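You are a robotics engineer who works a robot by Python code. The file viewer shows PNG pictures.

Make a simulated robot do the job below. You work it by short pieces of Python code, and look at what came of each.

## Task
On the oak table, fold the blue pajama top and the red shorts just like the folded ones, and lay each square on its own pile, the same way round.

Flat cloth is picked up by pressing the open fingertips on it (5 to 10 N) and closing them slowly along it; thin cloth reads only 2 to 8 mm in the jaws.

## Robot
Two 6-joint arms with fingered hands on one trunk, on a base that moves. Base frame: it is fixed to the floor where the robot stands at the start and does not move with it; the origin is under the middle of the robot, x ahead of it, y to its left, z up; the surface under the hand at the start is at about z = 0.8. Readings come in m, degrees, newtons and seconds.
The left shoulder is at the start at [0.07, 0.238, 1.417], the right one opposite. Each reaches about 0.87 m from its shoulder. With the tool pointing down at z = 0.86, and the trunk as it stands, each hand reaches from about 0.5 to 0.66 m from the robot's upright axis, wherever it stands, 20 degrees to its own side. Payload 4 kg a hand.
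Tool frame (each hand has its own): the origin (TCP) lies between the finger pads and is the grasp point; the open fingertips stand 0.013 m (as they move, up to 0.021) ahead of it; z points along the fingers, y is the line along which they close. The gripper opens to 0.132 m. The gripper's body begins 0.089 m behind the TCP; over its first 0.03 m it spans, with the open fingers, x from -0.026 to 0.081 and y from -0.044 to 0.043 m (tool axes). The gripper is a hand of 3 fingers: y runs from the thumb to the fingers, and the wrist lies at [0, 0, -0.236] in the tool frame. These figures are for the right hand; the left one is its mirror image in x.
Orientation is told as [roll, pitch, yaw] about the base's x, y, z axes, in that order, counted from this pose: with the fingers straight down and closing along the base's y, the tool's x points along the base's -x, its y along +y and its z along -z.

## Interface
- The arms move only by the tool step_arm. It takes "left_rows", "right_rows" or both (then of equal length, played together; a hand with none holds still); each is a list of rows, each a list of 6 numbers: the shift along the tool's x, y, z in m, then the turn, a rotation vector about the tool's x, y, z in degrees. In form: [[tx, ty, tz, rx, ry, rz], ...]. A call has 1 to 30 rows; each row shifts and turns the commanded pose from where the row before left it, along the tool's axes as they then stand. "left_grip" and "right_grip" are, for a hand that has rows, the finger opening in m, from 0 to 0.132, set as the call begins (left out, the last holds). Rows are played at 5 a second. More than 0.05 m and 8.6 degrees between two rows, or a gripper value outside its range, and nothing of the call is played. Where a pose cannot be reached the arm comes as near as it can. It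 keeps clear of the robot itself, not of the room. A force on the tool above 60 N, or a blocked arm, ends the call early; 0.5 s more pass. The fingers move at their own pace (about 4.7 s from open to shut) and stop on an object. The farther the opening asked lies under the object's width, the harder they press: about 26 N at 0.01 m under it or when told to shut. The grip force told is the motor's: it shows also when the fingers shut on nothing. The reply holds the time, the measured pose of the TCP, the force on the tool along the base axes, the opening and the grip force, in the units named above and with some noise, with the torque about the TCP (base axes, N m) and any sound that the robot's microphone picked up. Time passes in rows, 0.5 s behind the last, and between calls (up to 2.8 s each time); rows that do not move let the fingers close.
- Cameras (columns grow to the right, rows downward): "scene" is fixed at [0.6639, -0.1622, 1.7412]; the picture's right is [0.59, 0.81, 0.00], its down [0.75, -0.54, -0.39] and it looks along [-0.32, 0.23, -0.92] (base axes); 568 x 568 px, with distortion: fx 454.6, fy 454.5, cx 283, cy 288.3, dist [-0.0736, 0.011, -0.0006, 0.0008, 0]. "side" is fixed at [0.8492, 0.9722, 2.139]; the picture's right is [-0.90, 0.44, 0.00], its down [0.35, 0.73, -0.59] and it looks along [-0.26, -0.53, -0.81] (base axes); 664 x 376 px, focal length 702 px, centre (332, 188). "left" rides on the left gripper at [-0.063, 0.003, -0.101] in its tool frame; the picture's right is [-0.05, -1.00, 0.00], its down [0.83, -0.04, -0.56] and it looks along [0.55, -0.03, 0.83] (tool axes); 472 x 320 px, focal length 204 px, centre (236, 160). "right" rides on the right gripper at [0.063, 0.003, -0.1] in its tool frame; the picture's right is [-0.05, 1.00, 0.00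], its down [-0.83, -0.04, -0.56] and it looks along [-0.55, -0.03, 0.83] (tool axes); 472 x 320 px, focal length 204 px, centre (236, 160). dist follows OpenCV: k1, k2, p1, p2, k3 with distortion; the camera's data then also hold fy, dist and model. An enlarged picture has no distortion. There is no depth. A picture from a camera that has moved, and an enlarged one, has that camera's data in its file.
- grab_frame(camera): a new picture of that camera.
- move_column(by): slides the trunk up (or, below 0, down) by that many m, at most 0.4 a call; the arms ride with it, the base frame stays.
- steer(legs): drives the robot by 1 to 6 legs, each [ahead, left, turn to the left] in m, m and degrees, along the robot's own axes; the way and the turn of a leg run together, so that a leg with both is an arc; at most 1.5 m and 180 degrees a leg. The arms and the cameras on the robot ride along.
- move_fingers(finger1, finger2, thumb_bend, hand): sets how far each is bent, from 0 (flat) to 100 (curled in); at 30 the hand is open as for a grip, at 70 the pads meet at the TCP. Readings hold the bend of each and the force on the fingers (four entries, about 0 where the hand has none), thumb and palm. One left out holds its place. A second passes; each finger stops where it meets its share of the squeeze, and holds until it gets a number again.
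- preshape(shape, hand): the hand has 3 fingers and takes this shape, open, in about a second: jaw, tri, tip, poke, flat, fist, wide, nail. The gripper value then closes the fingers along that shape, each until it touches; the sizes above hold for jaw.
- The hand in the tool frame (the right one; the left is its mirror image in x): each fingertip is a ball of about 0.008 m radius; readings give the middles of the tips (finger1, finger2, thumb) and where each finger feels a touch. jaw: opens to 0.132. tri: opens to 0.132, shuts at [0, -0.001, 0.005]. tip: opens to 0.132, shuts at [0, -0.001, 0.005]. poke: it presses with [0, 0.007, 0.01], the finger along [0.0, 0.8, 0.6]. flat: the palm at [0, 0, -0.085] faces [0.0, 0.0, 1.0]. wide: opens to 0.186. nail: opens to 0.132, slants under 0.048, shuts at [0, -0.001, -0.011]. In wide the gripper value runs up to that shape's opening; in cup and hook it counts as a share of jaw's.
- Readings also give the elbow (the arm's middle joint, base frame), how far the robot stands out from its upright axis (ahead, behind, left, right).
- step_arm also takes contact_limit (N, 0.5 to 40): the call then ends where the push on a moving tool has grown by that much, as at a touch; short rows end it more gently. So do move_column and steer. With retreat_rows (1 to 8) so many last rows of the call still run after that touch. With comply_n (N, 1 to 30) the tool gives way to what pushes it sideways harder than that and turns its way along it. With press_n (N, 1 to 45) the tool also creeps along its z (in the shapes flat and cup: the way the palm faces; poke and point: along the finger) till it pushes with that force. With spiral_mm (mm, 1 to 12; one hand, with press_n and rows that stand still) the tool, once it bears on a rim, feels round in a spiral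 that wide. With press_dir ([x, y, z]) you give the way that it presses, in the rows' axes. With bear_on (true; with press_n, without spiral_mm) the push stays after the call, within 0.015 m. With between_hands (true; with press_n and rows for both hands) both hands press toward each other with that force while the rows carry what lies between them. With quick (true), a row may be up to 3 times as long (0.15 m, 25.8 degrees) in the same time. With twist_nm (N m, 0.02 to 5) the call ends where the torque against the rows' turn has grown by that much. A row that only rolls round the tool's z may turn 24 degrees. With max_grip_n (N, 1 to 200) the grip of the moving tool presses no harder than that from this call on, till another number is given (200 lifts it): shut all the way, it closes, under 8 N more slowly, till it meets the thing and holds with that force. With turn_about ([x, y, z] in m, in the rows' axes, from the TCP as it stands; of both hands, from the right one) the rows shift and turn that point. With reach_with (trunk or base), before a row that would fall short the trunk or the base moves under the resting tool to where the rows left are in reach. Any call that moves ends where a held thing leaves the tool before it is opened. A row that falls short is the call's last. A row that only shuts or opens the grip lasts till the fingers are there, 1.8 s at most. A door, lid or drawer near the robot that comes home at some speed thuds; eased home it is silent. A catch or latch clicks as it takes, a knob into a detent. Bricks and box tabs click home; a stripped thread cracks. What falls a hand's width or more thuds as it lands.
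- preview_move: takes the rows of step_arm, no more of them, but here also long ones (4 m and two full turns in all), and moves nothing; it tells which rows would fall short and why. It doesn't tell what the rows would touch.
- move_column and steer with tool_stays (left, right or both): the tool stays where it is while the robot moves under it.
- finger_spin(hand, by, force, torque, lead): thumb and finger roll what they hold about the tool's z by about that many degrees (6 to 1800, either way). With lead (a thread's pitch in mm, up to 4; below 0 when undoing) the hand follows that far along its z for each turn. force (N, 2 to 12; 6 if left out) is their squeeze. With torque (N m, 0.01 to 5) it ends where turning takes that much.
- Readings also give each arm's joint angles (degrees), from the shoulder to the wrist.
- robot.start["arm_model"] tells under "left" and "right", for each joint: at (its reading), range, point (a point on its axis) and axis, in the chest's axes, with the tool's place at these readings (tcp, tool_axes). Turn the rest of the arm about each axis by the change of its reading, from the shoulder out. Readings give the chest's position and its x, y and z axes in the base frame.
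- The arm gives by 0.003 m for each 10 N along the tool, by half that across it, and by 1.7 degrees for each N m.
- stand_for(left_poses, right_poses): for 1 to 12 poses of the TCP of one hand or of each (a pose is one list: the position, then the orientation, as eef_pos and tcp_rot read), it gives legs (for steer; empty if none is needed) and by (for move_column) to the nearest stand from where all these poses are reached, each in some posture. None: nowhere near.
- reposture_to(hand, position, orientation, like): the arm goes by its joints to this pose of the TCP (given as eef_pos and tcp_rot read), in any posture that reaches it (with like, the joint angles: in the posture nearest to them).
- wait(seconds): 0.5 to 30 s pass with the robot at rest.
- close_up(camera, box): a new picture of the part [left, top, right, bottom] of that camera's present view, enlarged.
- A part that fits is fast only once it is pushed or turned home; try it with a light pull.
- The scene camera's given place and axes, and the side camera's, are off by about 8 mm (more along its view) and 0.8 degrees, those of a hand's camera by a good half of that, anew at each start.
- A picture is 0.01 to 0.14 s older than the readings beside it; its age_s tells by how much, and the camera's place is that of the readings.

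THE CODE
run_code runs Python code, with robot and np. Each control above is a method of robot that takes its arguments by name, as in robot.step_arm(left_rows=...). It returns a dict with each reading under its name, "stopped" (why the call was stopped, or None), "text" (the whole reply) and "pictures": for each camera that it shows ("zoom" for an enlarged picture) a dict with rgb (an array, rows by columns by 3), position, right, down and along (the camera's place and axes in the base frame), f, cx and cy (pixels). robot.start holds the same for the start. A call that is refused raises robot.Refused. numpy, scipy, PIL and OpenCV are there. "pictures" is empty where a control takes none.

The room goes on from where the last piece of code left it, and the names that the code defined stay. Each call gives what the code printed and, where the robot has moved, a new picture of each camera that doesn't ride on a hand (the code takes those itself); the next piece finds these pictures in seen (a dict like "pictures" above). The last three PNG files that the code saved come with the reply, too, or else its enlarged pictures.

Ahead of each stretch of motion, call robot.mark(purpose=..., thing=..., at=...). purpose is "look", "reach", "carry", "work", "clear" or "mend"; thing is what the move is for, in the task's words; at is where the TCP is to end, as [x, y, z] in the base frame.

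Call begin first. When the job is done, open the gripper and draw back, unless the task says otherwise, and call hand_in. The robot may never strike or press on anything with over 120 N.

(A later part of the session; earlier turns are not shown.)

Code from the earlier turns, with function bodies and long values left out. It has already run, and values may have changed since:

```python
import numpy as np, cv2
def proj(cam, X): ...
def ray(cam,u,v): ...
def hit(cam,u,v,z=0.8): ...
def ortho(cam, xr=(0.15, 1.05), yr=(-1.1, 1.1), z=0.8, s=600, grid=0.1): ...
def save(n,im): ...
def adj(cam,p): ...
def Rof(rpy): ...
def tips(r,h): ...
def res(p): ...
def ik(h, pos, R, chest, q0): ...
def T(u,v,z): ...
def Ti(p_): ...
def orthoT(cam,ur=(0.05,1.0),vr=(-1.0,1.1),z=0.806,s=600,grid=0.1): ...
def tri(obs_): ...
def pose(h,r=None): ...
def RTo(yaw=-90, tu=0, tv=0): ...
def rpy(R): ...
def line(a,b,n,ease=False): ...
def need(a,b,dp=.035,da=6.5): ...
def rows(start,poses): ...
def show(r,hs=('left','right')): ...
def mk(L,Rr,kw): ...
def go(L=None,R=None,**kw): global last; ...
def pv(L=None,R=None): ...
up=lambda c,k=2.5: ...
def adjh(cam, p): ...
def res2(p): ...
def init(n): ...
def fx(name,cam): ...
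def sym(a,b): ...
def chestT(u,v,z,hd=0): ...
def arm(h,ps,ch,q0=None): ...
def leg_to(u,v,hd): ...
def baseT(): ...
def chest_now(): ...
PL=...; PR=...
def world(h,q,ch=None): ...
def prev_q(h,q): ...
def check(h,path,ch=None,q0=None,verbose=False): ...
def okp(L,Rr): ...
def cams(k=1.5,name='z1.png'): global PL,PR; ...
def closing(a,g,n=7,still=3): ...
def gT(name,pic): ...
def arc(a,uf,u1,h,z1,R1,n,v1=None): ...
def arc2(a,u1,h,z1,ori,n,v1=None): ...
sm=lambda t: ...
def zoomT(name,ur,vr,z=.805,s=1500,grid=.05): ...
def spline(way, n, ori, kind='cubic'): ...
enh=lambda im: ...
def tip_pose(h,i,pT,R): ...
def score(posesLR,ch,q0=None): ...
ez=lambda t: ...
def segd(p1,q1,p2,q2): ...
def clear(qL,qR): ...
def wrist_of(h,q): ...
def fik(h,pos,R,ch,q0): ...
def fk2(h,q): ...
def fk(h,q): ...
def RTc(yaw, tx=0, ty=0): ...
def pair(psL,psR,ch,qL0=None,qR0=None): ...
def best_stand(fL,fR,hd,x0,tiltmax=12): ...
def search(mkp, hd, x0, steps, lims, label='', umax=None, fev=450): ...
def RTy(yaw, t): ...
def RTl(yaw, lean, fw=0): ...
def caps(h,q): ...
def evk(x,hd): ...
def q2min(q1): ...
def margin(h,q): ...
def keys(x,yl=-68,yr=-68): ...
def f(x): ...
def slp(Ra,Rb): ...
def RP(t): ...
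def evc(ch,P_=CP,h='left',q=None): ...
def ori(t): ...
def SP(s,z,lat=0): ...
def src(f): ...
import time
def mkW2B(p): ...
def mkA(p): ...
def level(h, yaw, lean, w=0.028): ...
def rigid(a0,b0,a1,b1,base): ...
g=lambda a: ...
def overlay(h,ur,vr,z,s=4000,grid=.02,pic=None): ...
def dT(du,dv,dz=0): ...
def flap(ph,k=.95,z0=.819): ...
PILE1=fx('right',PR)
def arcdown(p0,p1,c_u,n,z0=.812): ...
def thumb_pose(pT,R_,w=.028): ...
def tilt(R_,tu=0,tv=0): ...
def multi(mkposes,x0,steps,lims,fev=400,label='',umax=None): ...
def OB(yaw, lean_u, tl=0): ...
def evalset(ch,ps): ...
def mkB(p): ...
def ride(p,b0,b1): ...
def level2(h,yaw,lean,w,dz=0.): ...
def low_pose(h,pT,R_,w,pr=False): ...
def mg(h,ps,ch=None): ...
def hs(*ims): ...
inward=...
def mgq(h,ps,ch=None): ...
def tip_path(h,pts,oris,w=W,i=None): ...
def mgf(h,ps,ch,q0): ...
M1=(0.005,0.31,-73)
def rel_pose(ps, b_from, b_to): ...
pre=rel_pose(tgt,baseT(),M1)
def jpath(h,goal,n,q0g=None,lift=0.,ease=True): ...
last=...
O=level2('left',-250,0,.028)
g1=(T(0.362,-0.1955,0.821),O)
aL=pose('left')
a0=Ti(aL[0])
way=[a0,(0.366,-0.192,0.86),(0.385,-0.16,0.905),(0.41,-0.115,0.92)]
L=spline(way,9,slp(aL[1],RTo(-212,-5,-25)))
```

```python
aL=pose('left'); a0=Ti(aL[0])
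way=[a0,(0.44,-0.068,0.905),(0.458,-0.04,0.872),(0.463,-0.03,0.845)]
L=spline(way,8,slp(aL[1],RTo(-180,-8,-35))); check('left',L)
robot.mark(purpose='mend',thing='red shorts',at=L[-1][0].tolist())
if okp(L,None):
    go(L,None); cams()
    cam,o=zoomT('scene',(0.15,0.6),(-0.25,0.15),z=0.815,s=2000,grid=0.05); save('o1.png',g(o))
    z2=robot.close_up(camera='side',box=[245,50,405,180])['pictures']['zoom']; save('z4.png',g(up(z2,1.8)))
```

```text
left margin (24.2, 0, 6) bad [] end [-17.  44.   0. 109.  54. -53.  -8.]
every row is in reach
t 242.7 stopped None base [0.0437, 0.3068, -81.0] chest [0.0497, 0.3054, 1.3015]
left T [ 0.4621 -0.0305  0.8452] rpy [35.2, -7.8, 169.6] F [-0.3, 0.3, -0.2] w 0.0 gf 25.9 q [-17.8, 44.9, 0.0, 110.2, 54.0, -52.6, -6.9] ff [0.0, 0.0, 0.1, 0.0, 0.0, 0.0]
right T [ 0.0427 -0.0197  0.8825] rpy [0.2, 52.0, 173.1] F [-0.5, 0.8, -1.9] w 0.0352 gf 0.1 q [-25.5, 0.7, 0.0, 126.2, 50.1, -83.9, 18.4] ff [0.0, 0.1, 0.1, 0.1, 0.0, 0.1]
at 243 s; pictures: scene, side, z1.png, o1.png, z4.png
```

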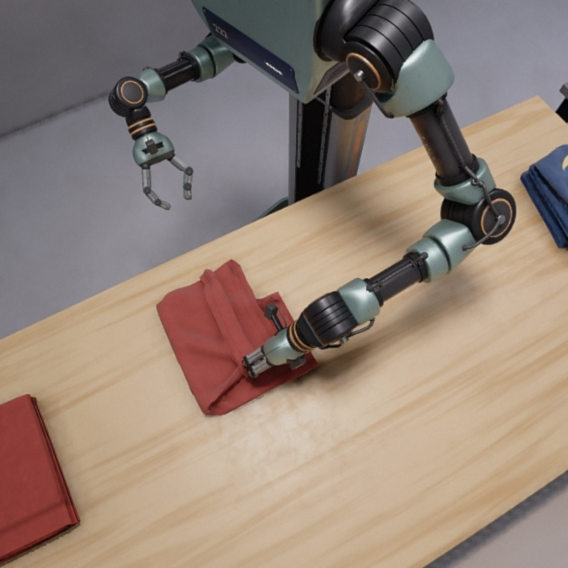

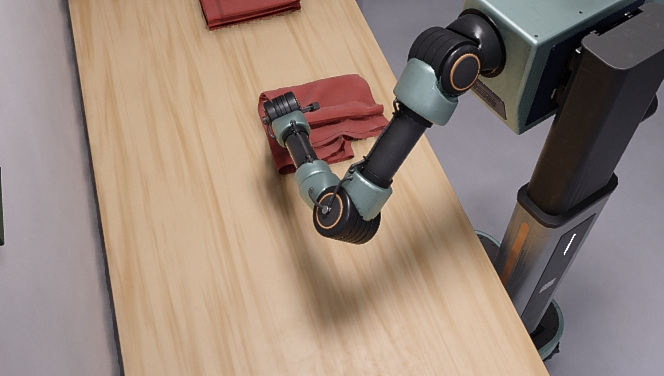

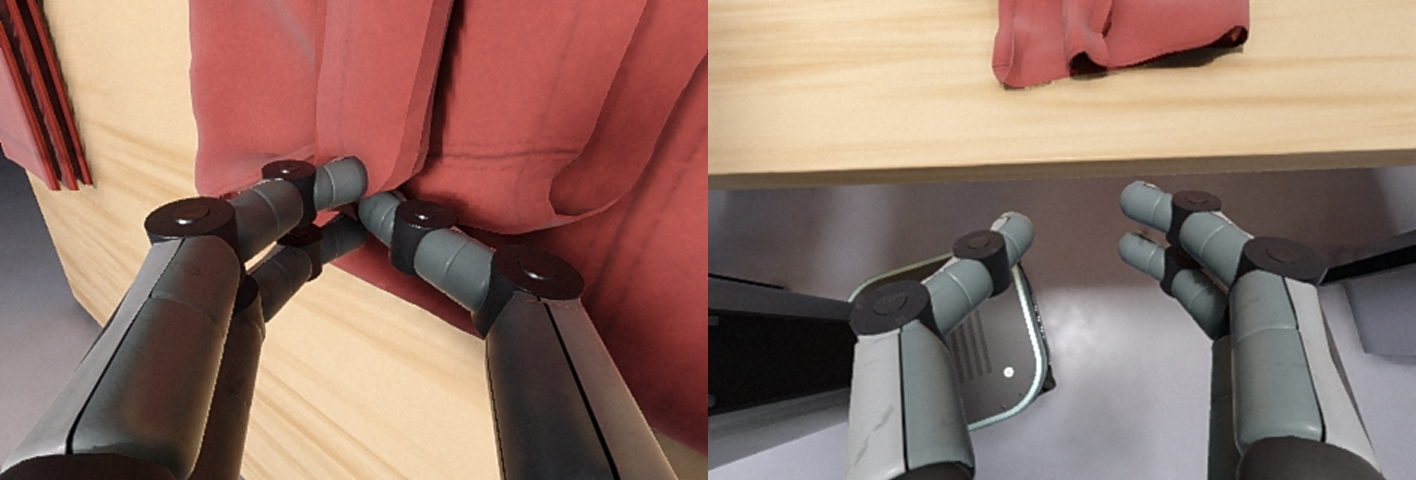

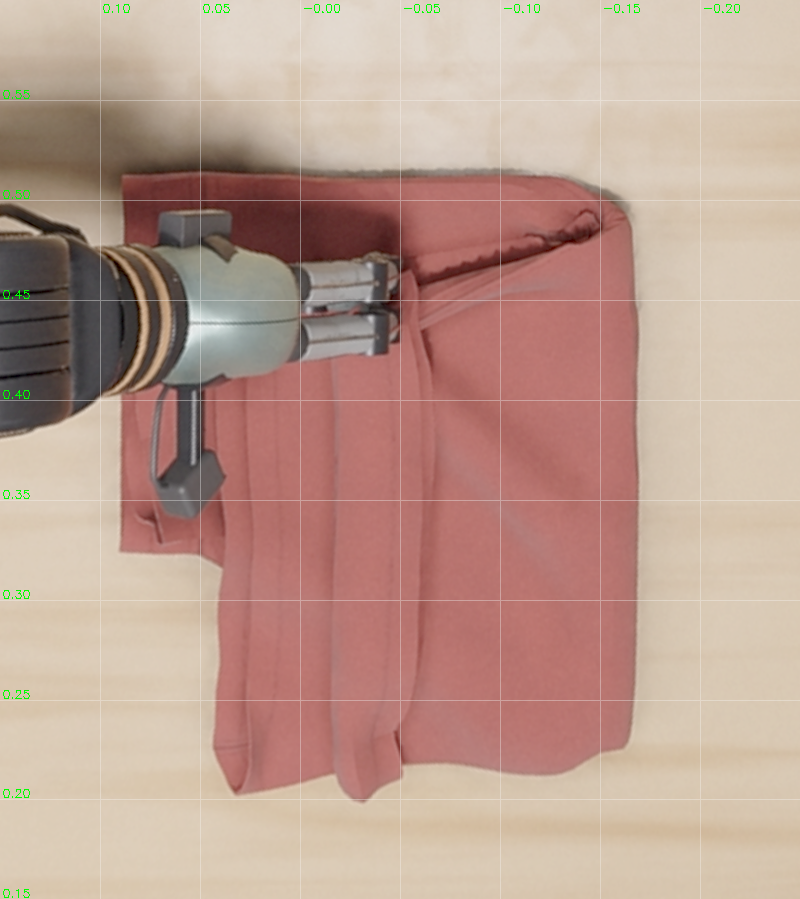

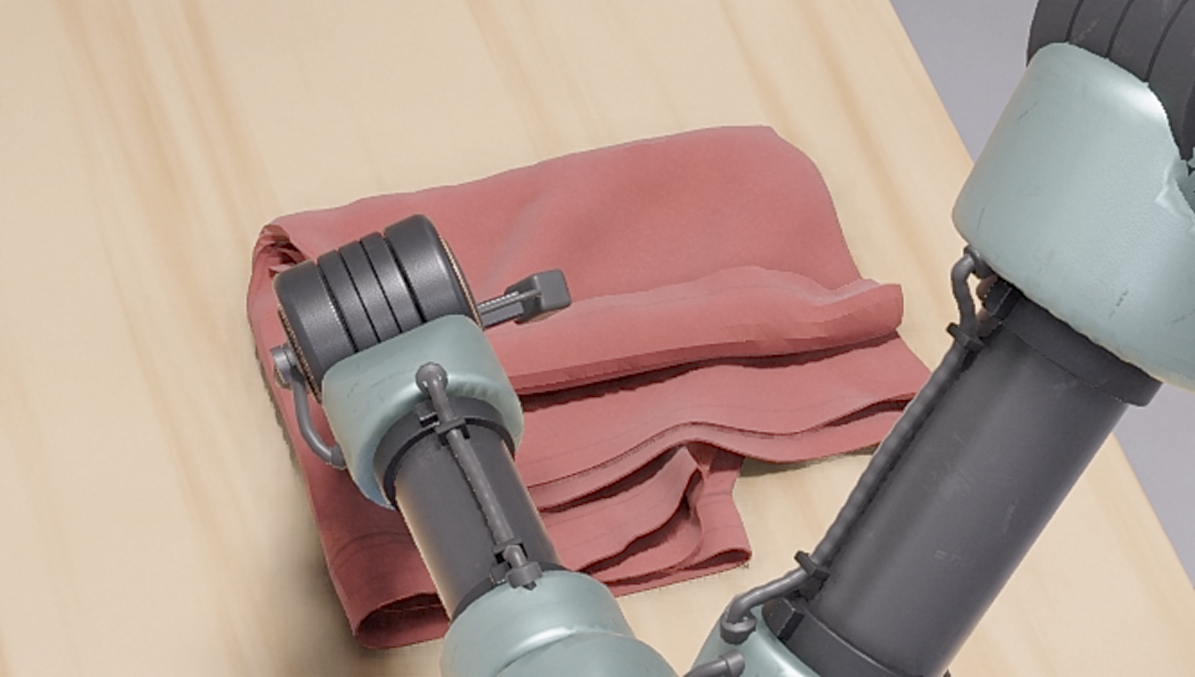

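```python
camS,oS=zoomT('scene',(0.18,0.54),(-0.20,0.12),z=0.835,s=2400,grid=0.02)
camD,oD=zoomT('side',(0.18,0.54),(-0.20,0.12),z=0.835,s=2400,grid=0.02)
save('o1.png',hs(g(oS),g(oD)))
z=robot.close_up(camera='right',box=[170,0,380,100])['pictures']['zoom']; z2=robot.close_up(camera='left',box=[110,0,350,160])['pictures']['zoom']
save('z4.png',hs(g(up(z,2)),g(up(z2,2))))
```

```text
at 243 s; pictures: o1.png, z4.png
```

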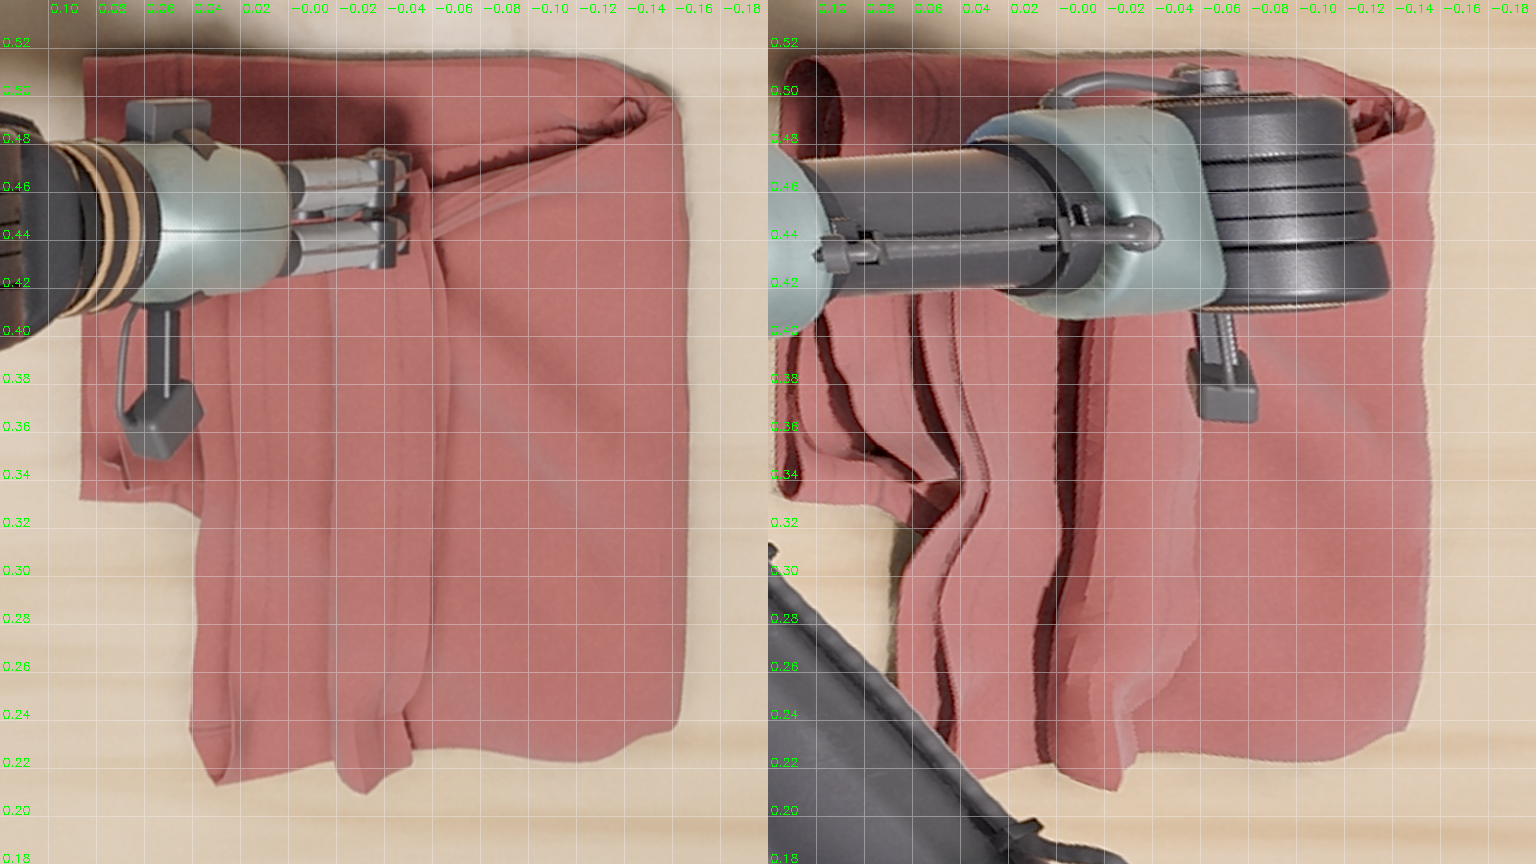

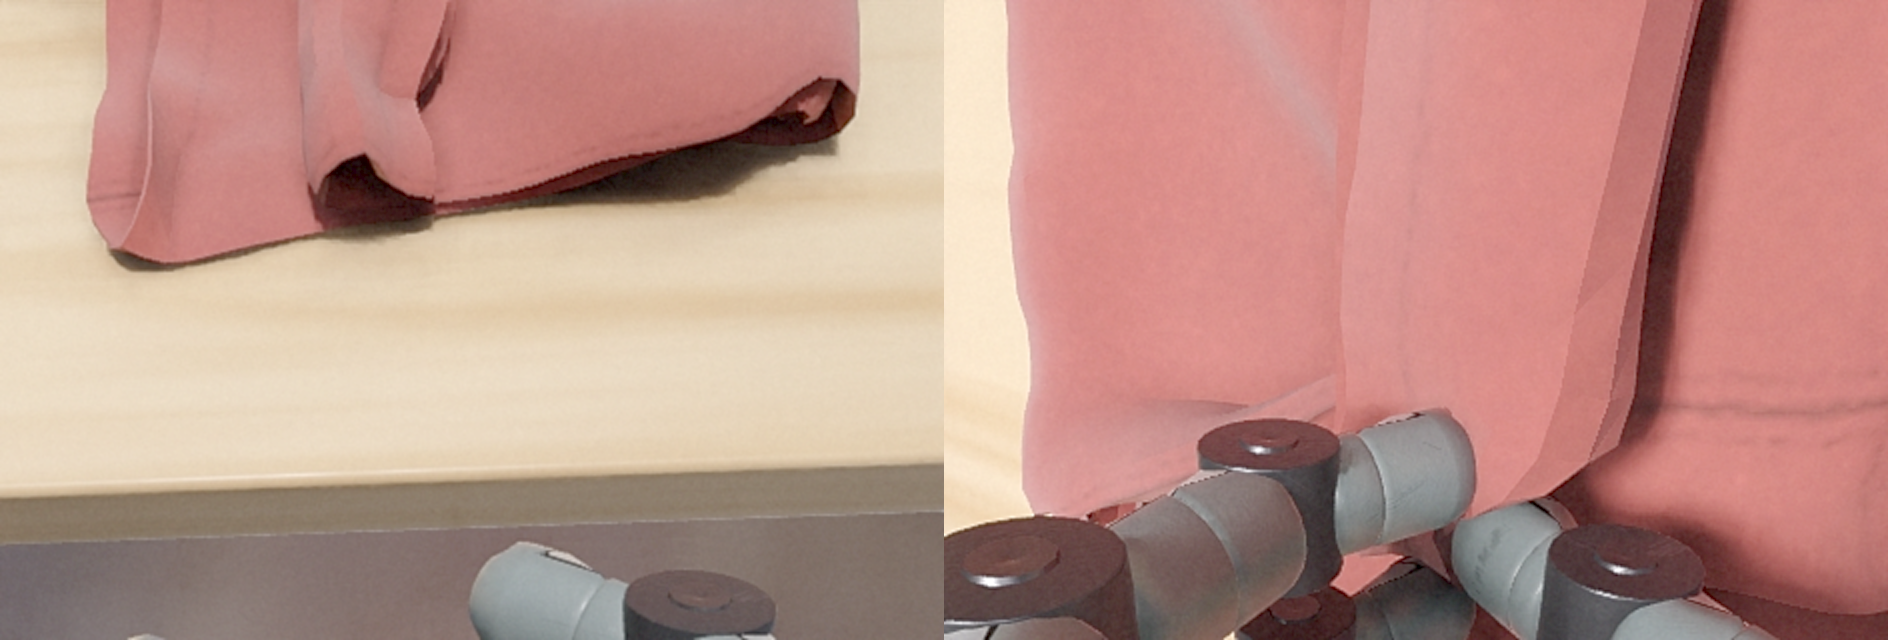

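```python
aL=pose('left'); a0=Ti(aL[0]); Og=RTo(-270,0,-4)
L=line(aL,(T(a0[0],a0[1]+.002,a0[2]+.012),tilt(aL[1],0,12)),4)
fl=slp(L[-1][1],Og)
L+=spline([Ti(L[-1][0]),(0.44,-0.04,0.885),(0.37,-0.07,0.885),(0.338,-0.08,0.862)],13,fl,'pchip')
check('left',L)
robot.mark(purpose='mend',thing='red shorts',at=L[-1][0].tolist())
if okp(L,None):
    go(L,None,left_grip=.11); cams()
    print([Ti(t_).round(3).tolist() for t_ in tips(last,'left')])
    cam,o=zoomT('scene',(0.15,0.6),(-0.25,0.15),z=0.83,s=2000,grid=0.05); save('o1.png',g(o))
    z2=robot.close_up(camera='side',box=[245,50,405,180])['pictures']['zoom']; save('z4.png',g(up(z2,1.8)))
```

```text
left margin (2.0, 14, 6) bad [] end [  10.   -6.    0.  104.   -5. -111. -108.]
every row is in reach
t 246.6 stopped None base [0.0437, 0.3068, -81.0] chest [0.0484, 0.3047, 1.3015]
left T [ 0.3372 -0.0799  0.862 ] rpy [-0.2, 3.8, 81.8] F [0.1, 0.9, -0.1] w 0.1098 gf 0.1 q [10.0, -6.2, 0.0, 104.9, -5.6, -111.0, -108.4] ff [0.0, 0.0, 0.0, 0.0, 0.0, 0.0]
right T [ 0.0418 -0.0201  0.8825] rpy [0.2, 52.0, 173.1] F [-0.7, 0.6, -1.7] w 0.0352 gf 0.1 q [-25.6, 0.7, 0.0, 126.2, 50.1, -83.9, 18.4] ff [0.1, 0.0, 0.0, 0.0, 0.1, 0.1]
[[0.274, -0.068, 0.856], [0.275, -0.093, 0.857], [0.402, -0.08, 0.858]]
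at 247 s; pictures: scene, side, z1.png, o1.png, z4.png
```

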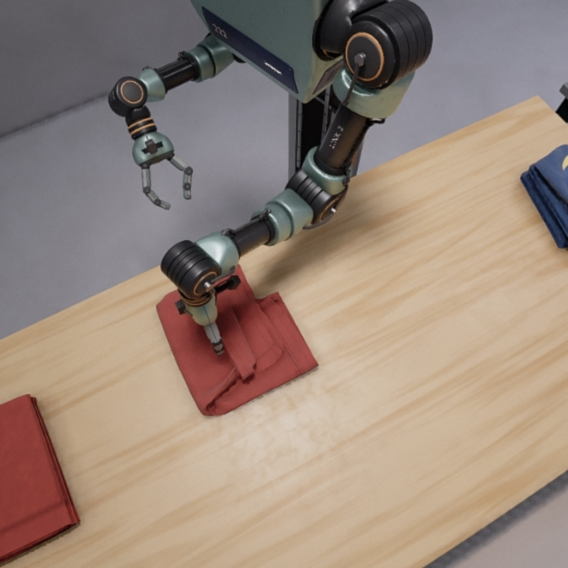

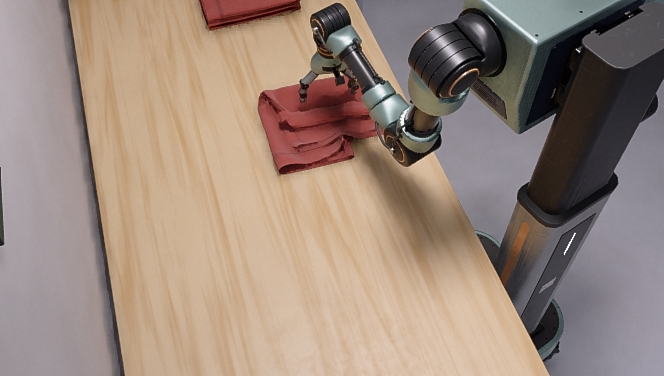

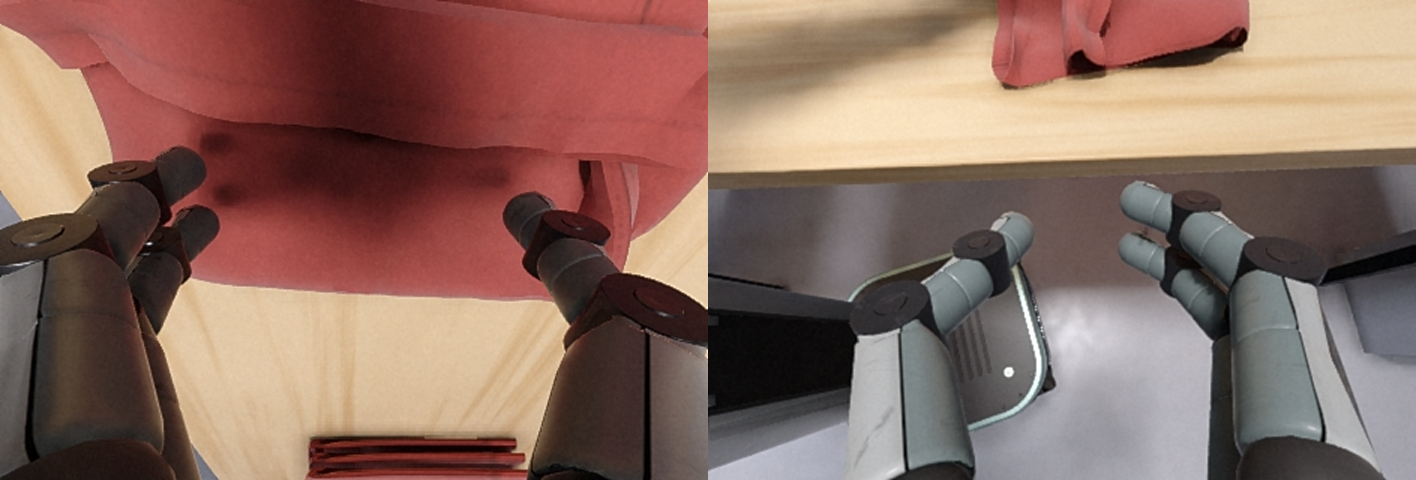

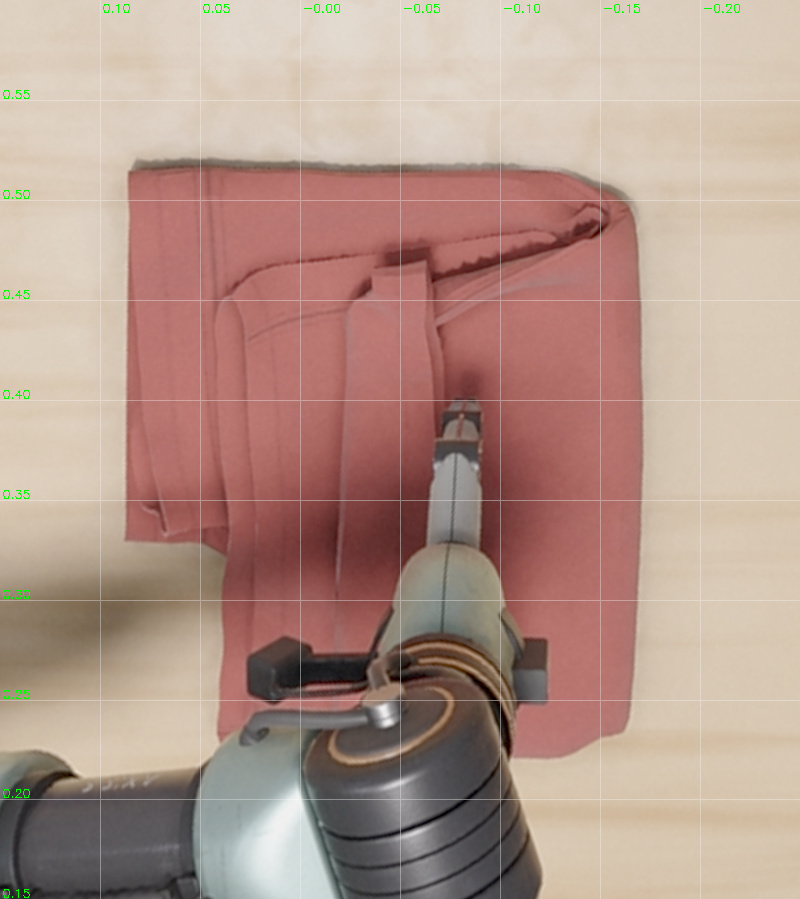

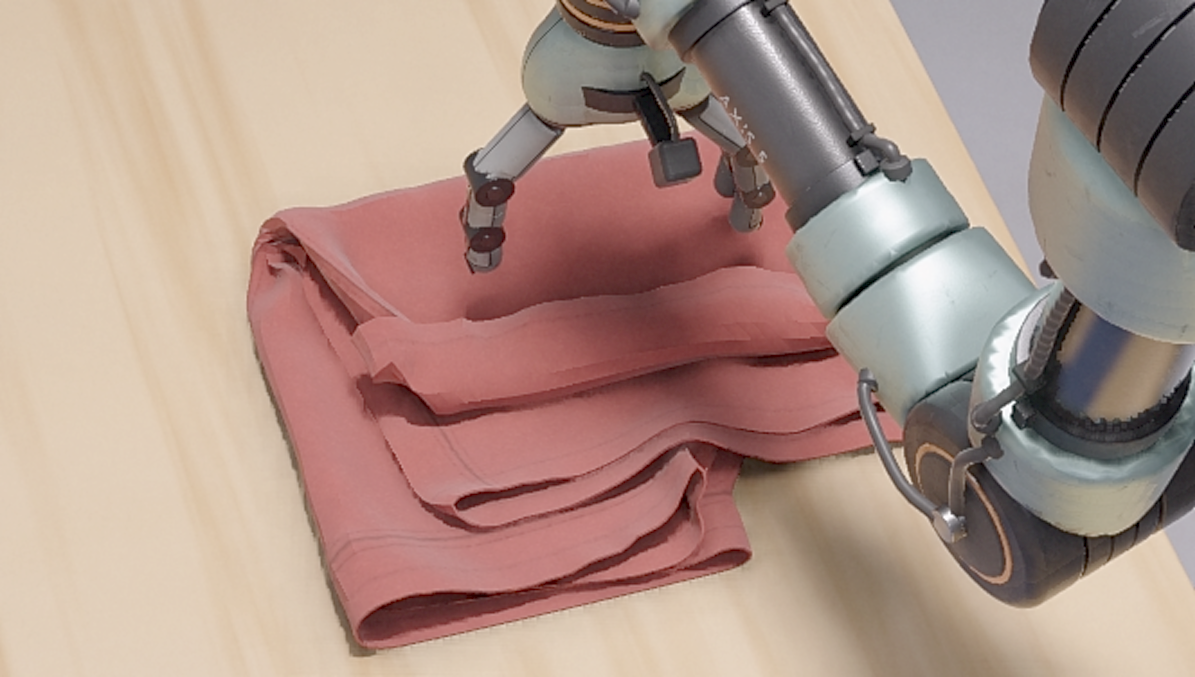

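```python
cL=fx('left',PL); tp_=tips(last,'left')
for (px,py),t_ in zip([(215,142),(222,195),(495,180)],tp_):
    d=ray(cL,px/1.5,py/1.5); zs=np.arange(.80,.85,.001); e=[np.linalg.norm((cL['position']+d*(z-cL['position'][2])/d[2]-t_)[:2]) for z in zs]
    print(Ti(t_).round(3),'surface z',zs[int(np.argmin(e))].round(3),'miss',round(min(e),4))
# lip edge, left camera against scene camera
for z in [.82,.83,.84]: print(z,[Ti(hit(cL,px/1.5,py/1.5,z)).round(3)[:2].tolist() for px,py in [(200,113),(350,132),(500,150),(690,170)]])
```

```text
[ 0.274 -0.068  0.856] surface z 0.828 miss 0.0016
[ 0.275 -0.093  0.857] surface z 0.832 miss 0.0003
[ 0.402 -0.08   0.858] surface z 0.829 miss 0.0006
0.82 [[0.269, -0.06], [0.333, -0.065], [0.403, -0.07], [0.499, -0.076]]
0.83 [[0.273, -0.057], [0.333, -0.062], [0.398, -0.066], [0.487, -0.072]]
0.84 [[0.278, -0.054], [0.333, -0.058], [0.393, -0.063], [0.475, -0.067]]
at 247 s; pictures: none, as the robot has not moved
```

```python
aL=pose('left')
pts=[(-0.086,0.848),(-0.087,0.835),(-0.080,0.833),(-0.070,0.833),(-0.058,0.836),(-0.044,0.843),(-0.028,0.849),(-0.012,0.848),(0.004,0.843),(0.020,0.839),(0.033,0.839),(0.038,0.86),(0.03,0.885)]
tl=[4,4,4,5,6,8,10,12,14,16,17,20,22]
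L=[(T(0.340,v_,z_),RTo(-270,0,-t_)) for (v_,z_),t_ in zip(pts,tl)]
check('left',L)
robot.mark(purpose='mend',thing='red shorts',at=L[-1][0].tolist())
if okp(L,None):
    go(L,None); cams()
    cam,o=zoomT('scene',(0.15,0.6),(-0.25,0.15),z=0.82,s=2000,grid=0.05); save('o1.png',g(o))
    z2=robot.close_up(camera='side',box=[245,50,405,180])['pictures']['zoom']; save('z4.png',g(up(z2,1.8)))
```

```text
left margin (3.5, 0, 2) bad [] end [-21.  14.   0. 136.  17. -92. -95.]
every row is in reach
t 250.4 stopped None base [0.0437, 0.3068, -81.0] chest [0.0491, 0.3057, 1.3015]
left T [0.3414 0.0309 0.884 ] rpy [0.2, 22.1, 81.8] F [-0.7, 0.7, -0.2] w 0.1096 gf 0.1 q [-21.5, 15.2, 0.0, 136.7, 17.5, -91.7, -94.5] ff [0.0, 0.1, 0.0, 0.0, 0.1, 0.0]
right T [ 0.0422 -0.0196  0.8826] rpy [0.2, 52.0, 173.1] F [-0.5, 0.9, -1.8] w 0.0352 gf 0.1 q [-25.5, 0.7, 0.0, 126.2, 50.1, -83.9, 18.4] ff [0.0, 0.0, 0.1, 0.0, 0.0, 0.1]
at 250 s; pictures: scene, side, z1.png, o1.png, z4.png
```

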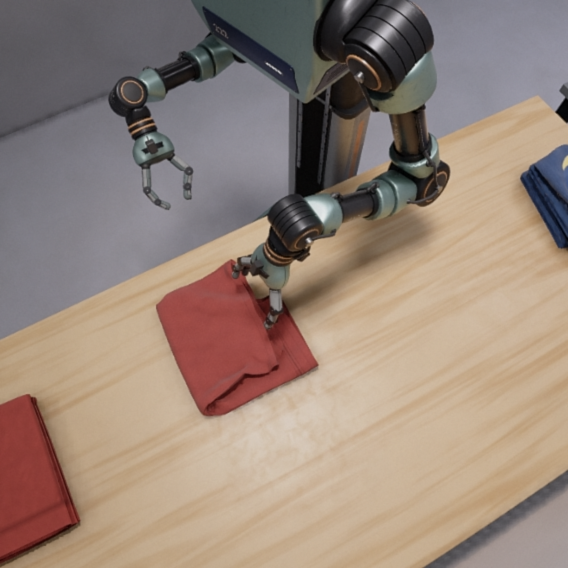

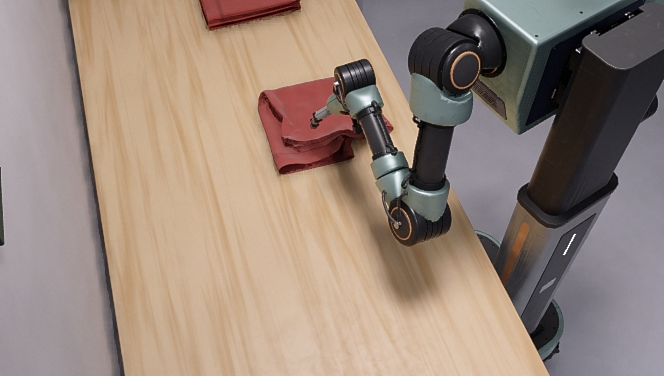

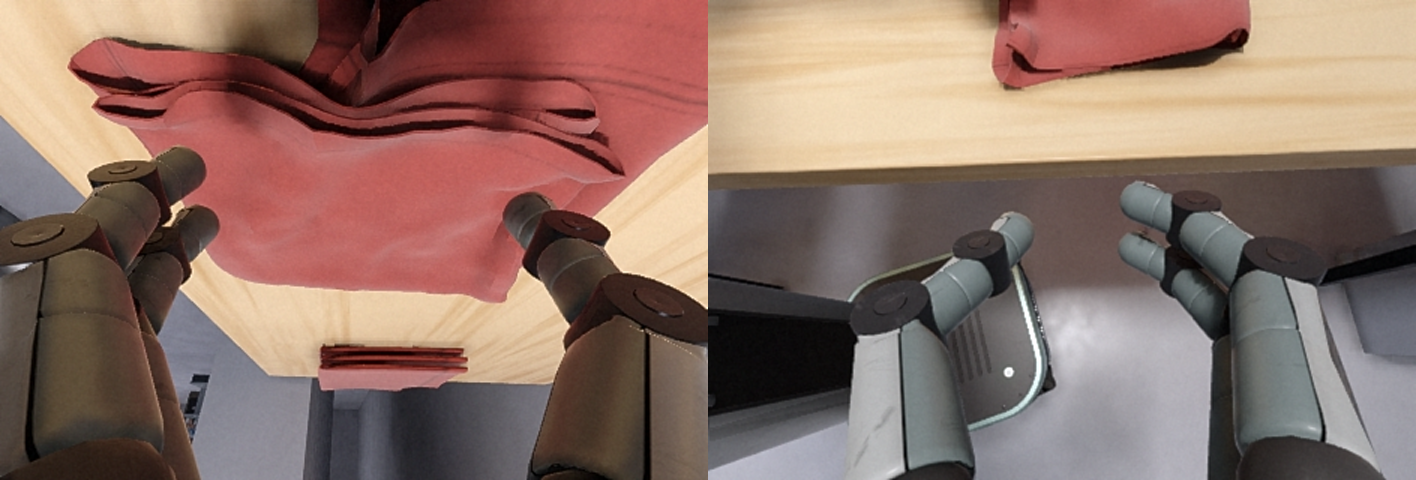

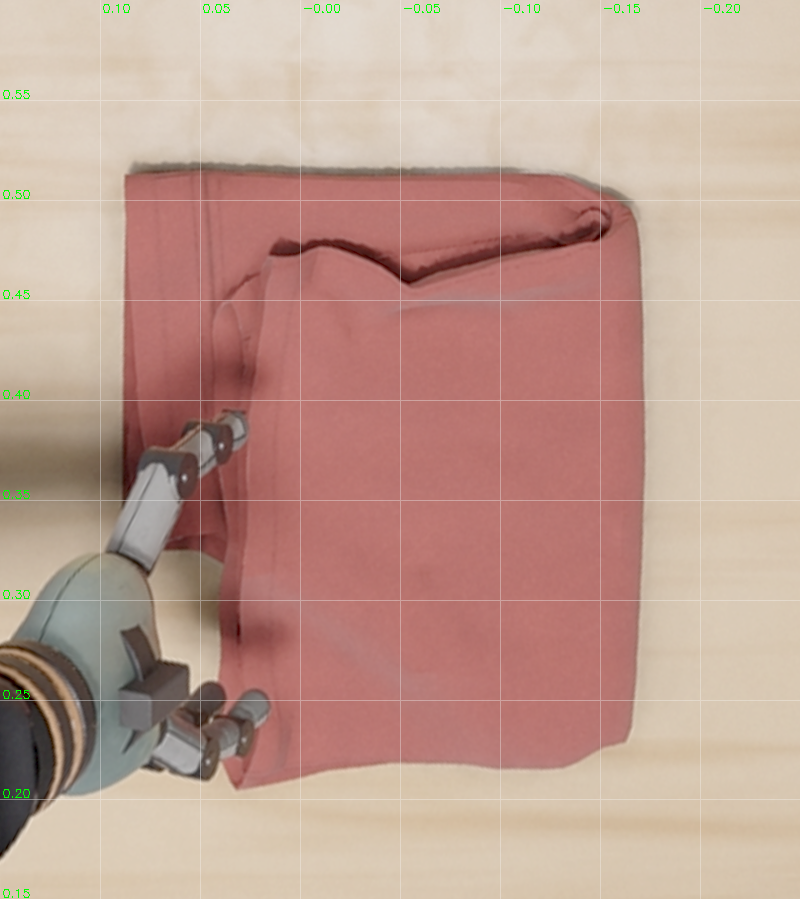

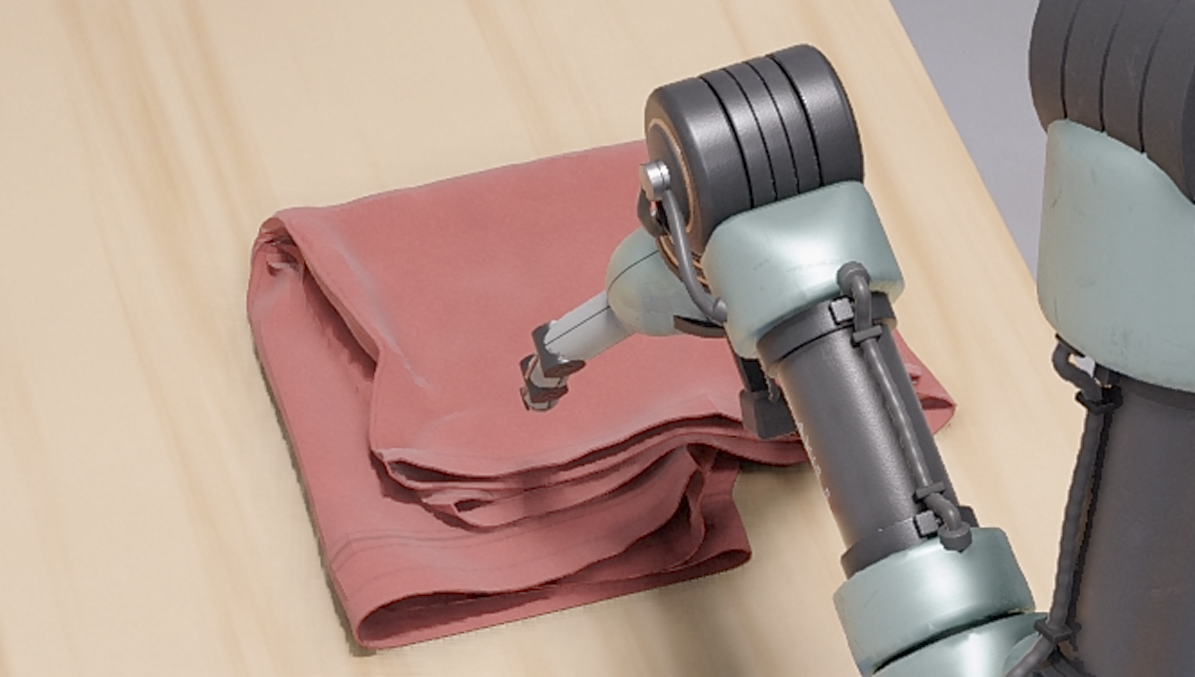

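```python
t0=time.time()
UL,UR=0.468,0.256; W2=.045
def lev(h,yaw,lean,w,dz):
    s=1 if h=='right' else -1
    # closed form of level2
    f=np.degrees(np.arctan2((.012*np.sin(np.radians(abs(lean)))+.001*np.cos(np.radians(lean))-dz),(w+.017)*np.cos(np.radians(lean))))
    return RTl(yaw,lean,f*SG)
SG=1
a=lev('left',-166,22,W2,.003); b=level2('left',-166,22,W2,.003)
if np.abs(a-b).max()>.02: SG=-1
print(SG,np.abs(lev('left',-166,22,W2,.003)-b).max(),np.abs(lev('right',-166,-28,W2,.003)-level2('right',-166,-28,W2,.003)).max())
def mkC(p):
    OL_=lev('left',-180+p[0],p[1],W2,.003); OR_=lev('right',-180+p[2],-p[3],W2,.003)
    return [((T(UL,-0.153,0.816),OL_),(T(UR,-0.150,0.817),OR_)),((T(UL,-0.143,0.818),OL_),(T(UR,-0.140,0.819),OR_))]
for x0 in [[5,30,128,-54,10,15,10,26],[5,33,124,-58,0,5,10,26],[5,27,122,-50,10,20,5,26]]:
    xC=multi(mkC,x0,[6]*4,[(-15,15),(-10,24),(-15,15),(0,26)],fev=400,umax=5.5)
print(time.time()-t0)
```

```text
-1 0.001505882800016095 0.001293780047254934
 [5.5, 30.8, 117.9, -49.3, 14.5, 24.0, 13.1, 26.0]
    4.8 [55, -13, 0, 41, 17, -100, -12] [9, -2, 0, 117, 20, -109, 38] 0.13
    4.7 [52, -13, 0, 46, 16, -103, -12] [8, -4, 0, 119, 18, -110, 37] 0.13
 [5.5, 34.2, 116.2, -54.4, 0.8, 4.7, 15.0, 26.0]
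    2.3 [62, -17, 0, 34, -4, -99, -20] [18, -5, 0, 108, 19, -112, 32] 0.093
    2.3 [58, -17, 0, 41, -5, -103, -21] [17, -7, 0, 110, 17, -113, 31] 0.093
 [5.5, 29.4, 118.1, -48.6, 6.9, 22.4, 15.0, 26.0]
    4.0 [56, -14, 0, 39, 14, -102, -20] [7, -3, 0, 119, 20, -110, 37] 0.128
    4.0 [53, -14, 0, 45, 14, -105, -20] [6, -5, 0, 121, 18, -111, 36] 0.128
13.496472358703613
at 250 s; pictures: none, as the robot has not moved
```

```python
o=orthoT(PILE1,(0.2,0.65),(-0.85,-0.38),0.835,1800,0.05); 
o2=orthoT(fx('left',PL),(0.2,0.65),(-0.85,-0.38),0.835,1800,0.05)
save('o1.png',hs(g(o),g(o2)))
f1=orthoT(PILE1,(-0.9,0.6),(-2.0,0.2),0.0,400,0.2); f2=orthoT(fx('left',PL),(-0.9,0.6),(-2.0,0.2),0.0,400,0.2)
save('o2.png',hs(g(f1),g(f2)))
save('z4.png',g(up(PL,3)))
```

```text
at 250 s; pictures: o1.png, o2.png, z4.png
```

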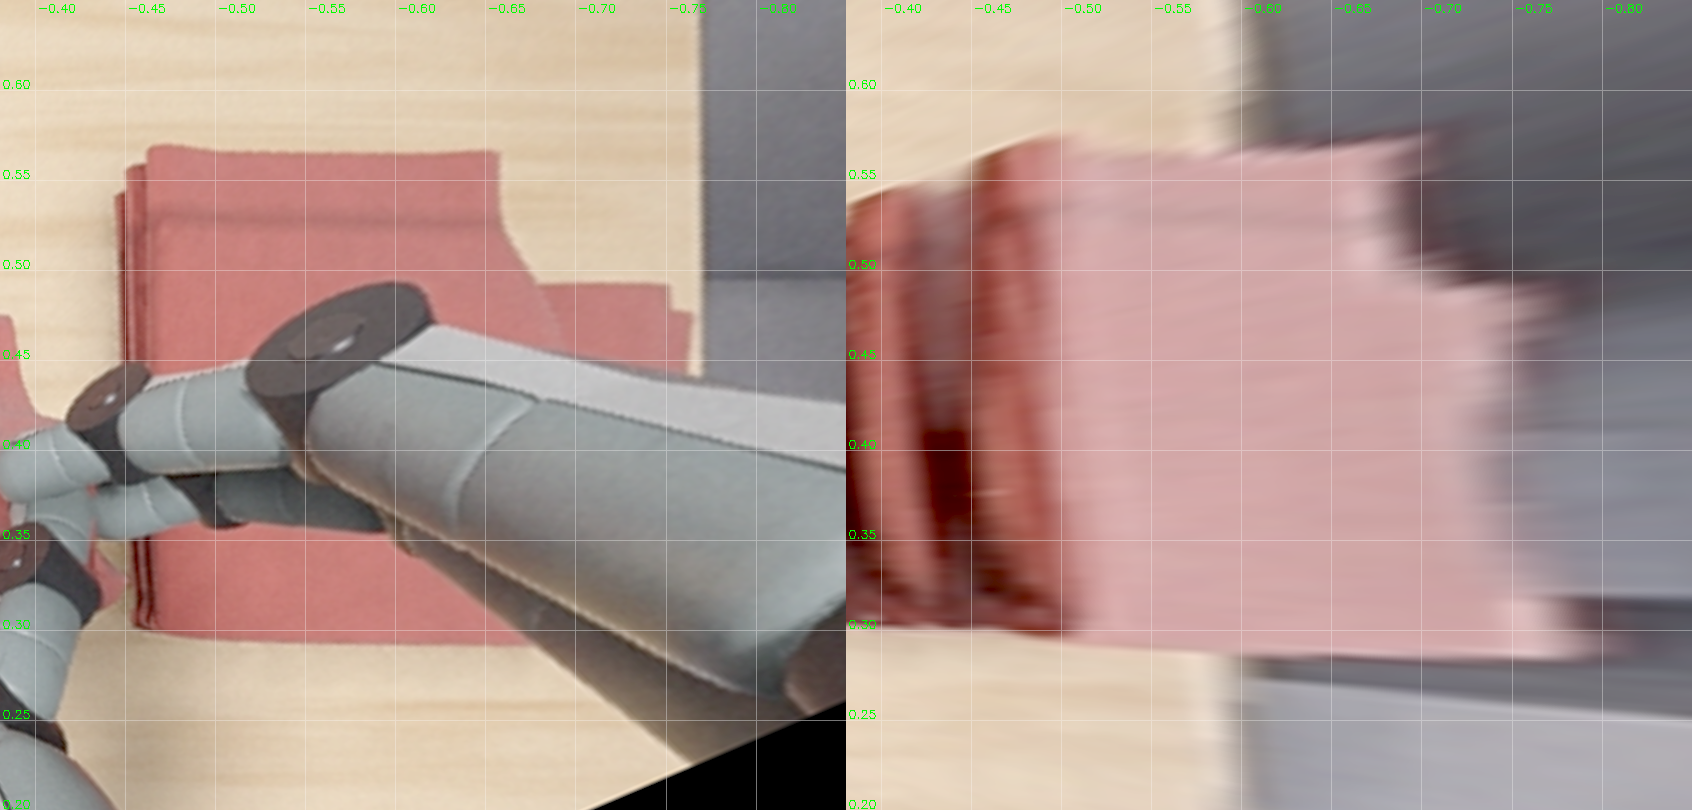

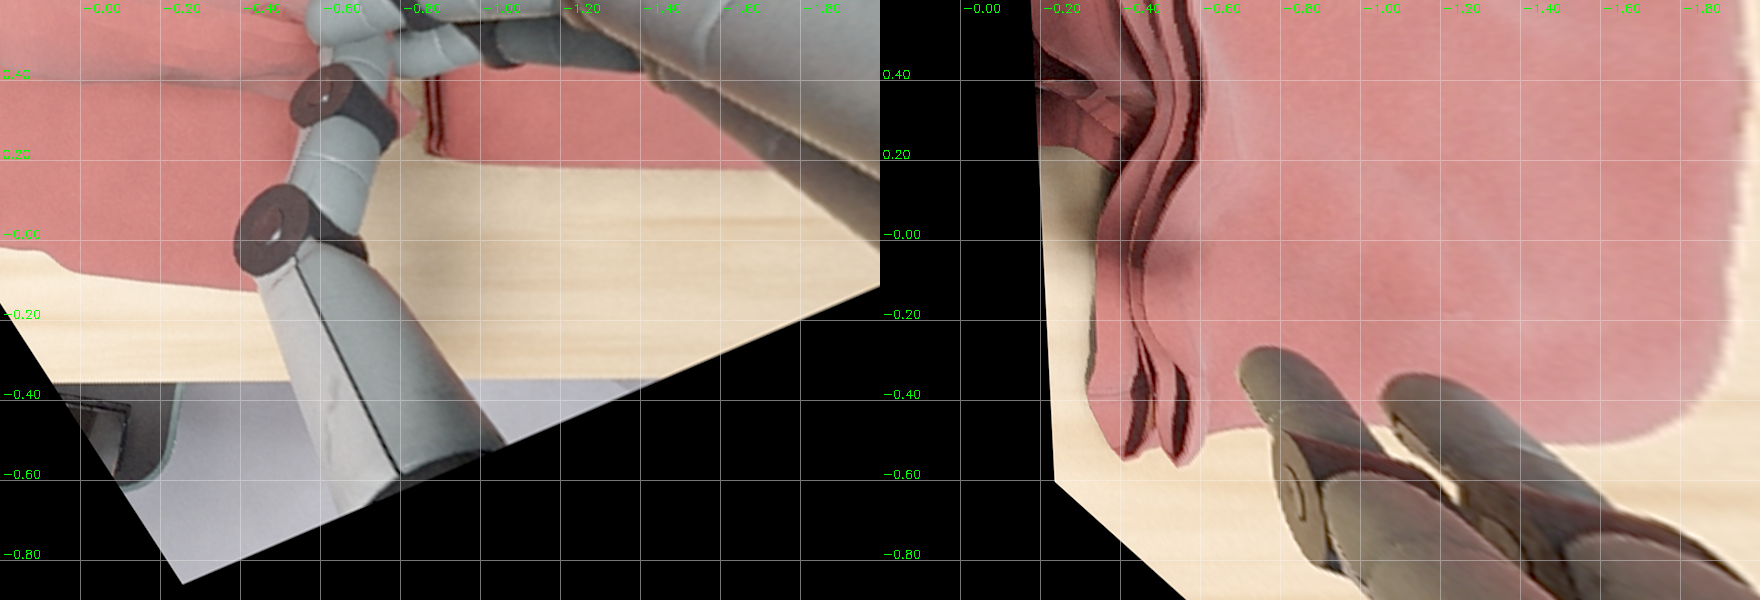

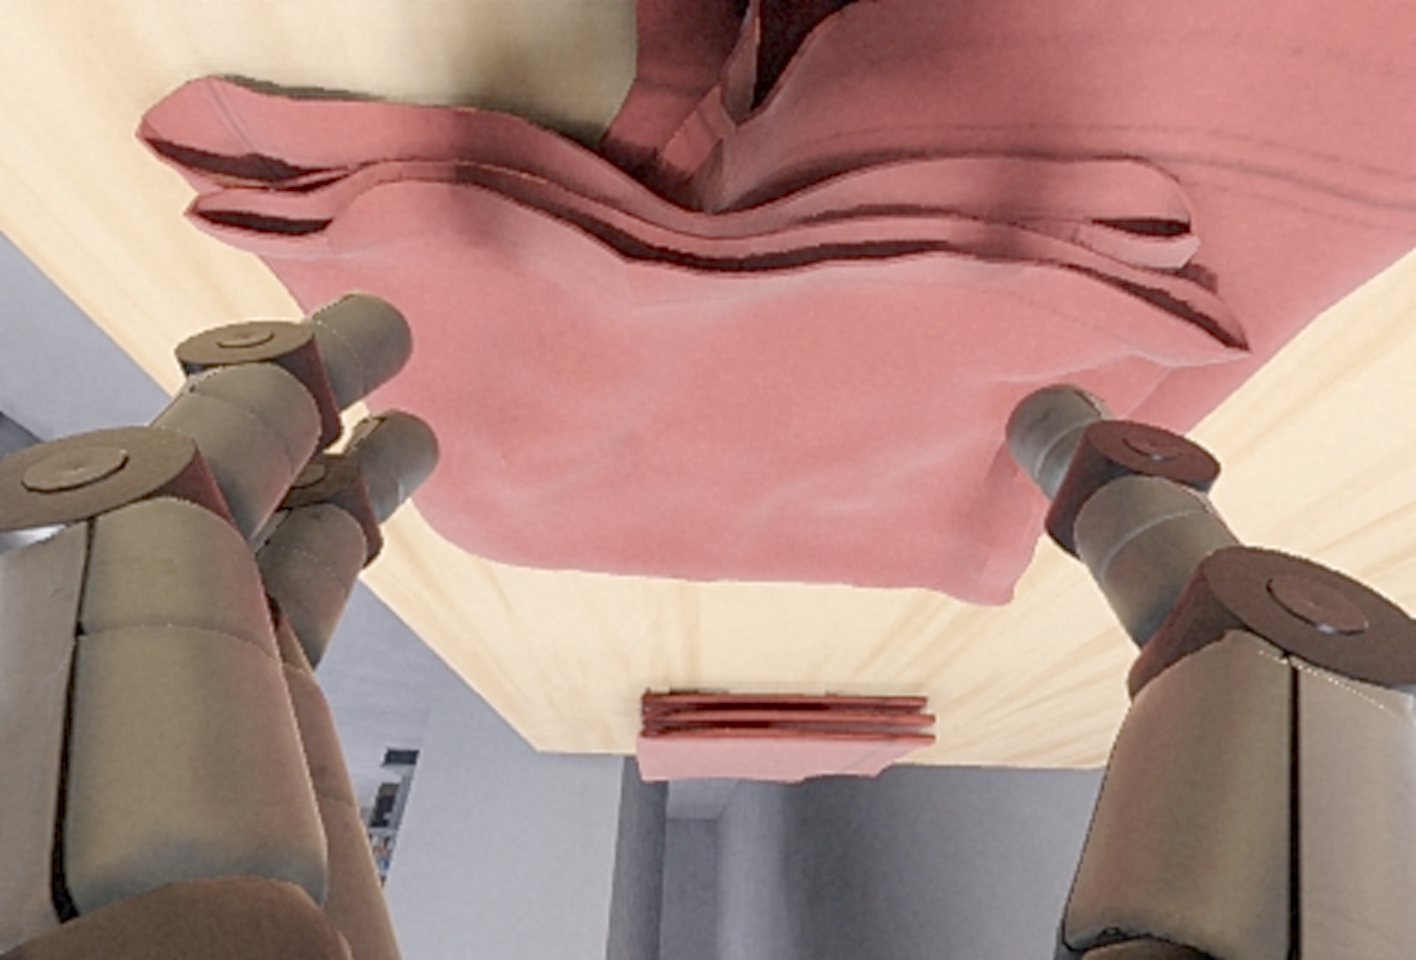

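```python
def camfrom(pT,rp):
    R_=Rof(rp); p0,R0_=pose('right'); c=dict(PR); c['rgb']=PR['rgb']
    M=R_@R0_.T
    c['position']=T(*pT)+M@(np.array(PR['position'])-p0)
    for k in ['right','down','along']: c[k]=M@np.array(PR[k])
    return c
c1=camfrom((0.1508,-0.3195,0.879),[26.4,23.7,-129.4])
print([Ti(hit(c1,(x-708)/1.5,y/1.5,0)).round(2).tolist() for x,y in [(1037,357),(1075,310),(1100,445),(1130,478)]])
c2=camfrom((0.1628,-0.3554,0.8548),[5.0,-1.9,-78.0])
print([Ti(hit(c2,(x-708)/1.5,y/1.5,0)).round(2).tolist() for x,y in [(940,204),(998,212),(905,255),(770,290),(715,342)]])
c3=camfrom((0.7244,-0.4383,0.9542),[18.1,-0.8,-86.5])
print([Ti(hit(c3,(x-708)/1.5,y/1.5,0)).round(2).tolist() for x,y in [(1000,410),(1000,478)]])
save('z4.png',g(up(PR,3)))
```

```text
[[-0.03, -0.88, 0.0], [0.18, -0.88, 0.0], [-0.16, -1.37, 0.0], [-0.2, -1.62, 0.0]]
[[-0.03, -0.87, 0.0], [0.16, -0.86, 0.0], [-0.14, -1.12, 0.0], [-0.62, -1.41, 0.0], [-0.89, -1.79, 0.0]]
[[0.92, -2.27, 0.0], [0.96, -3.21, 0.0]]
at 250 s; pictures: z4.png
```

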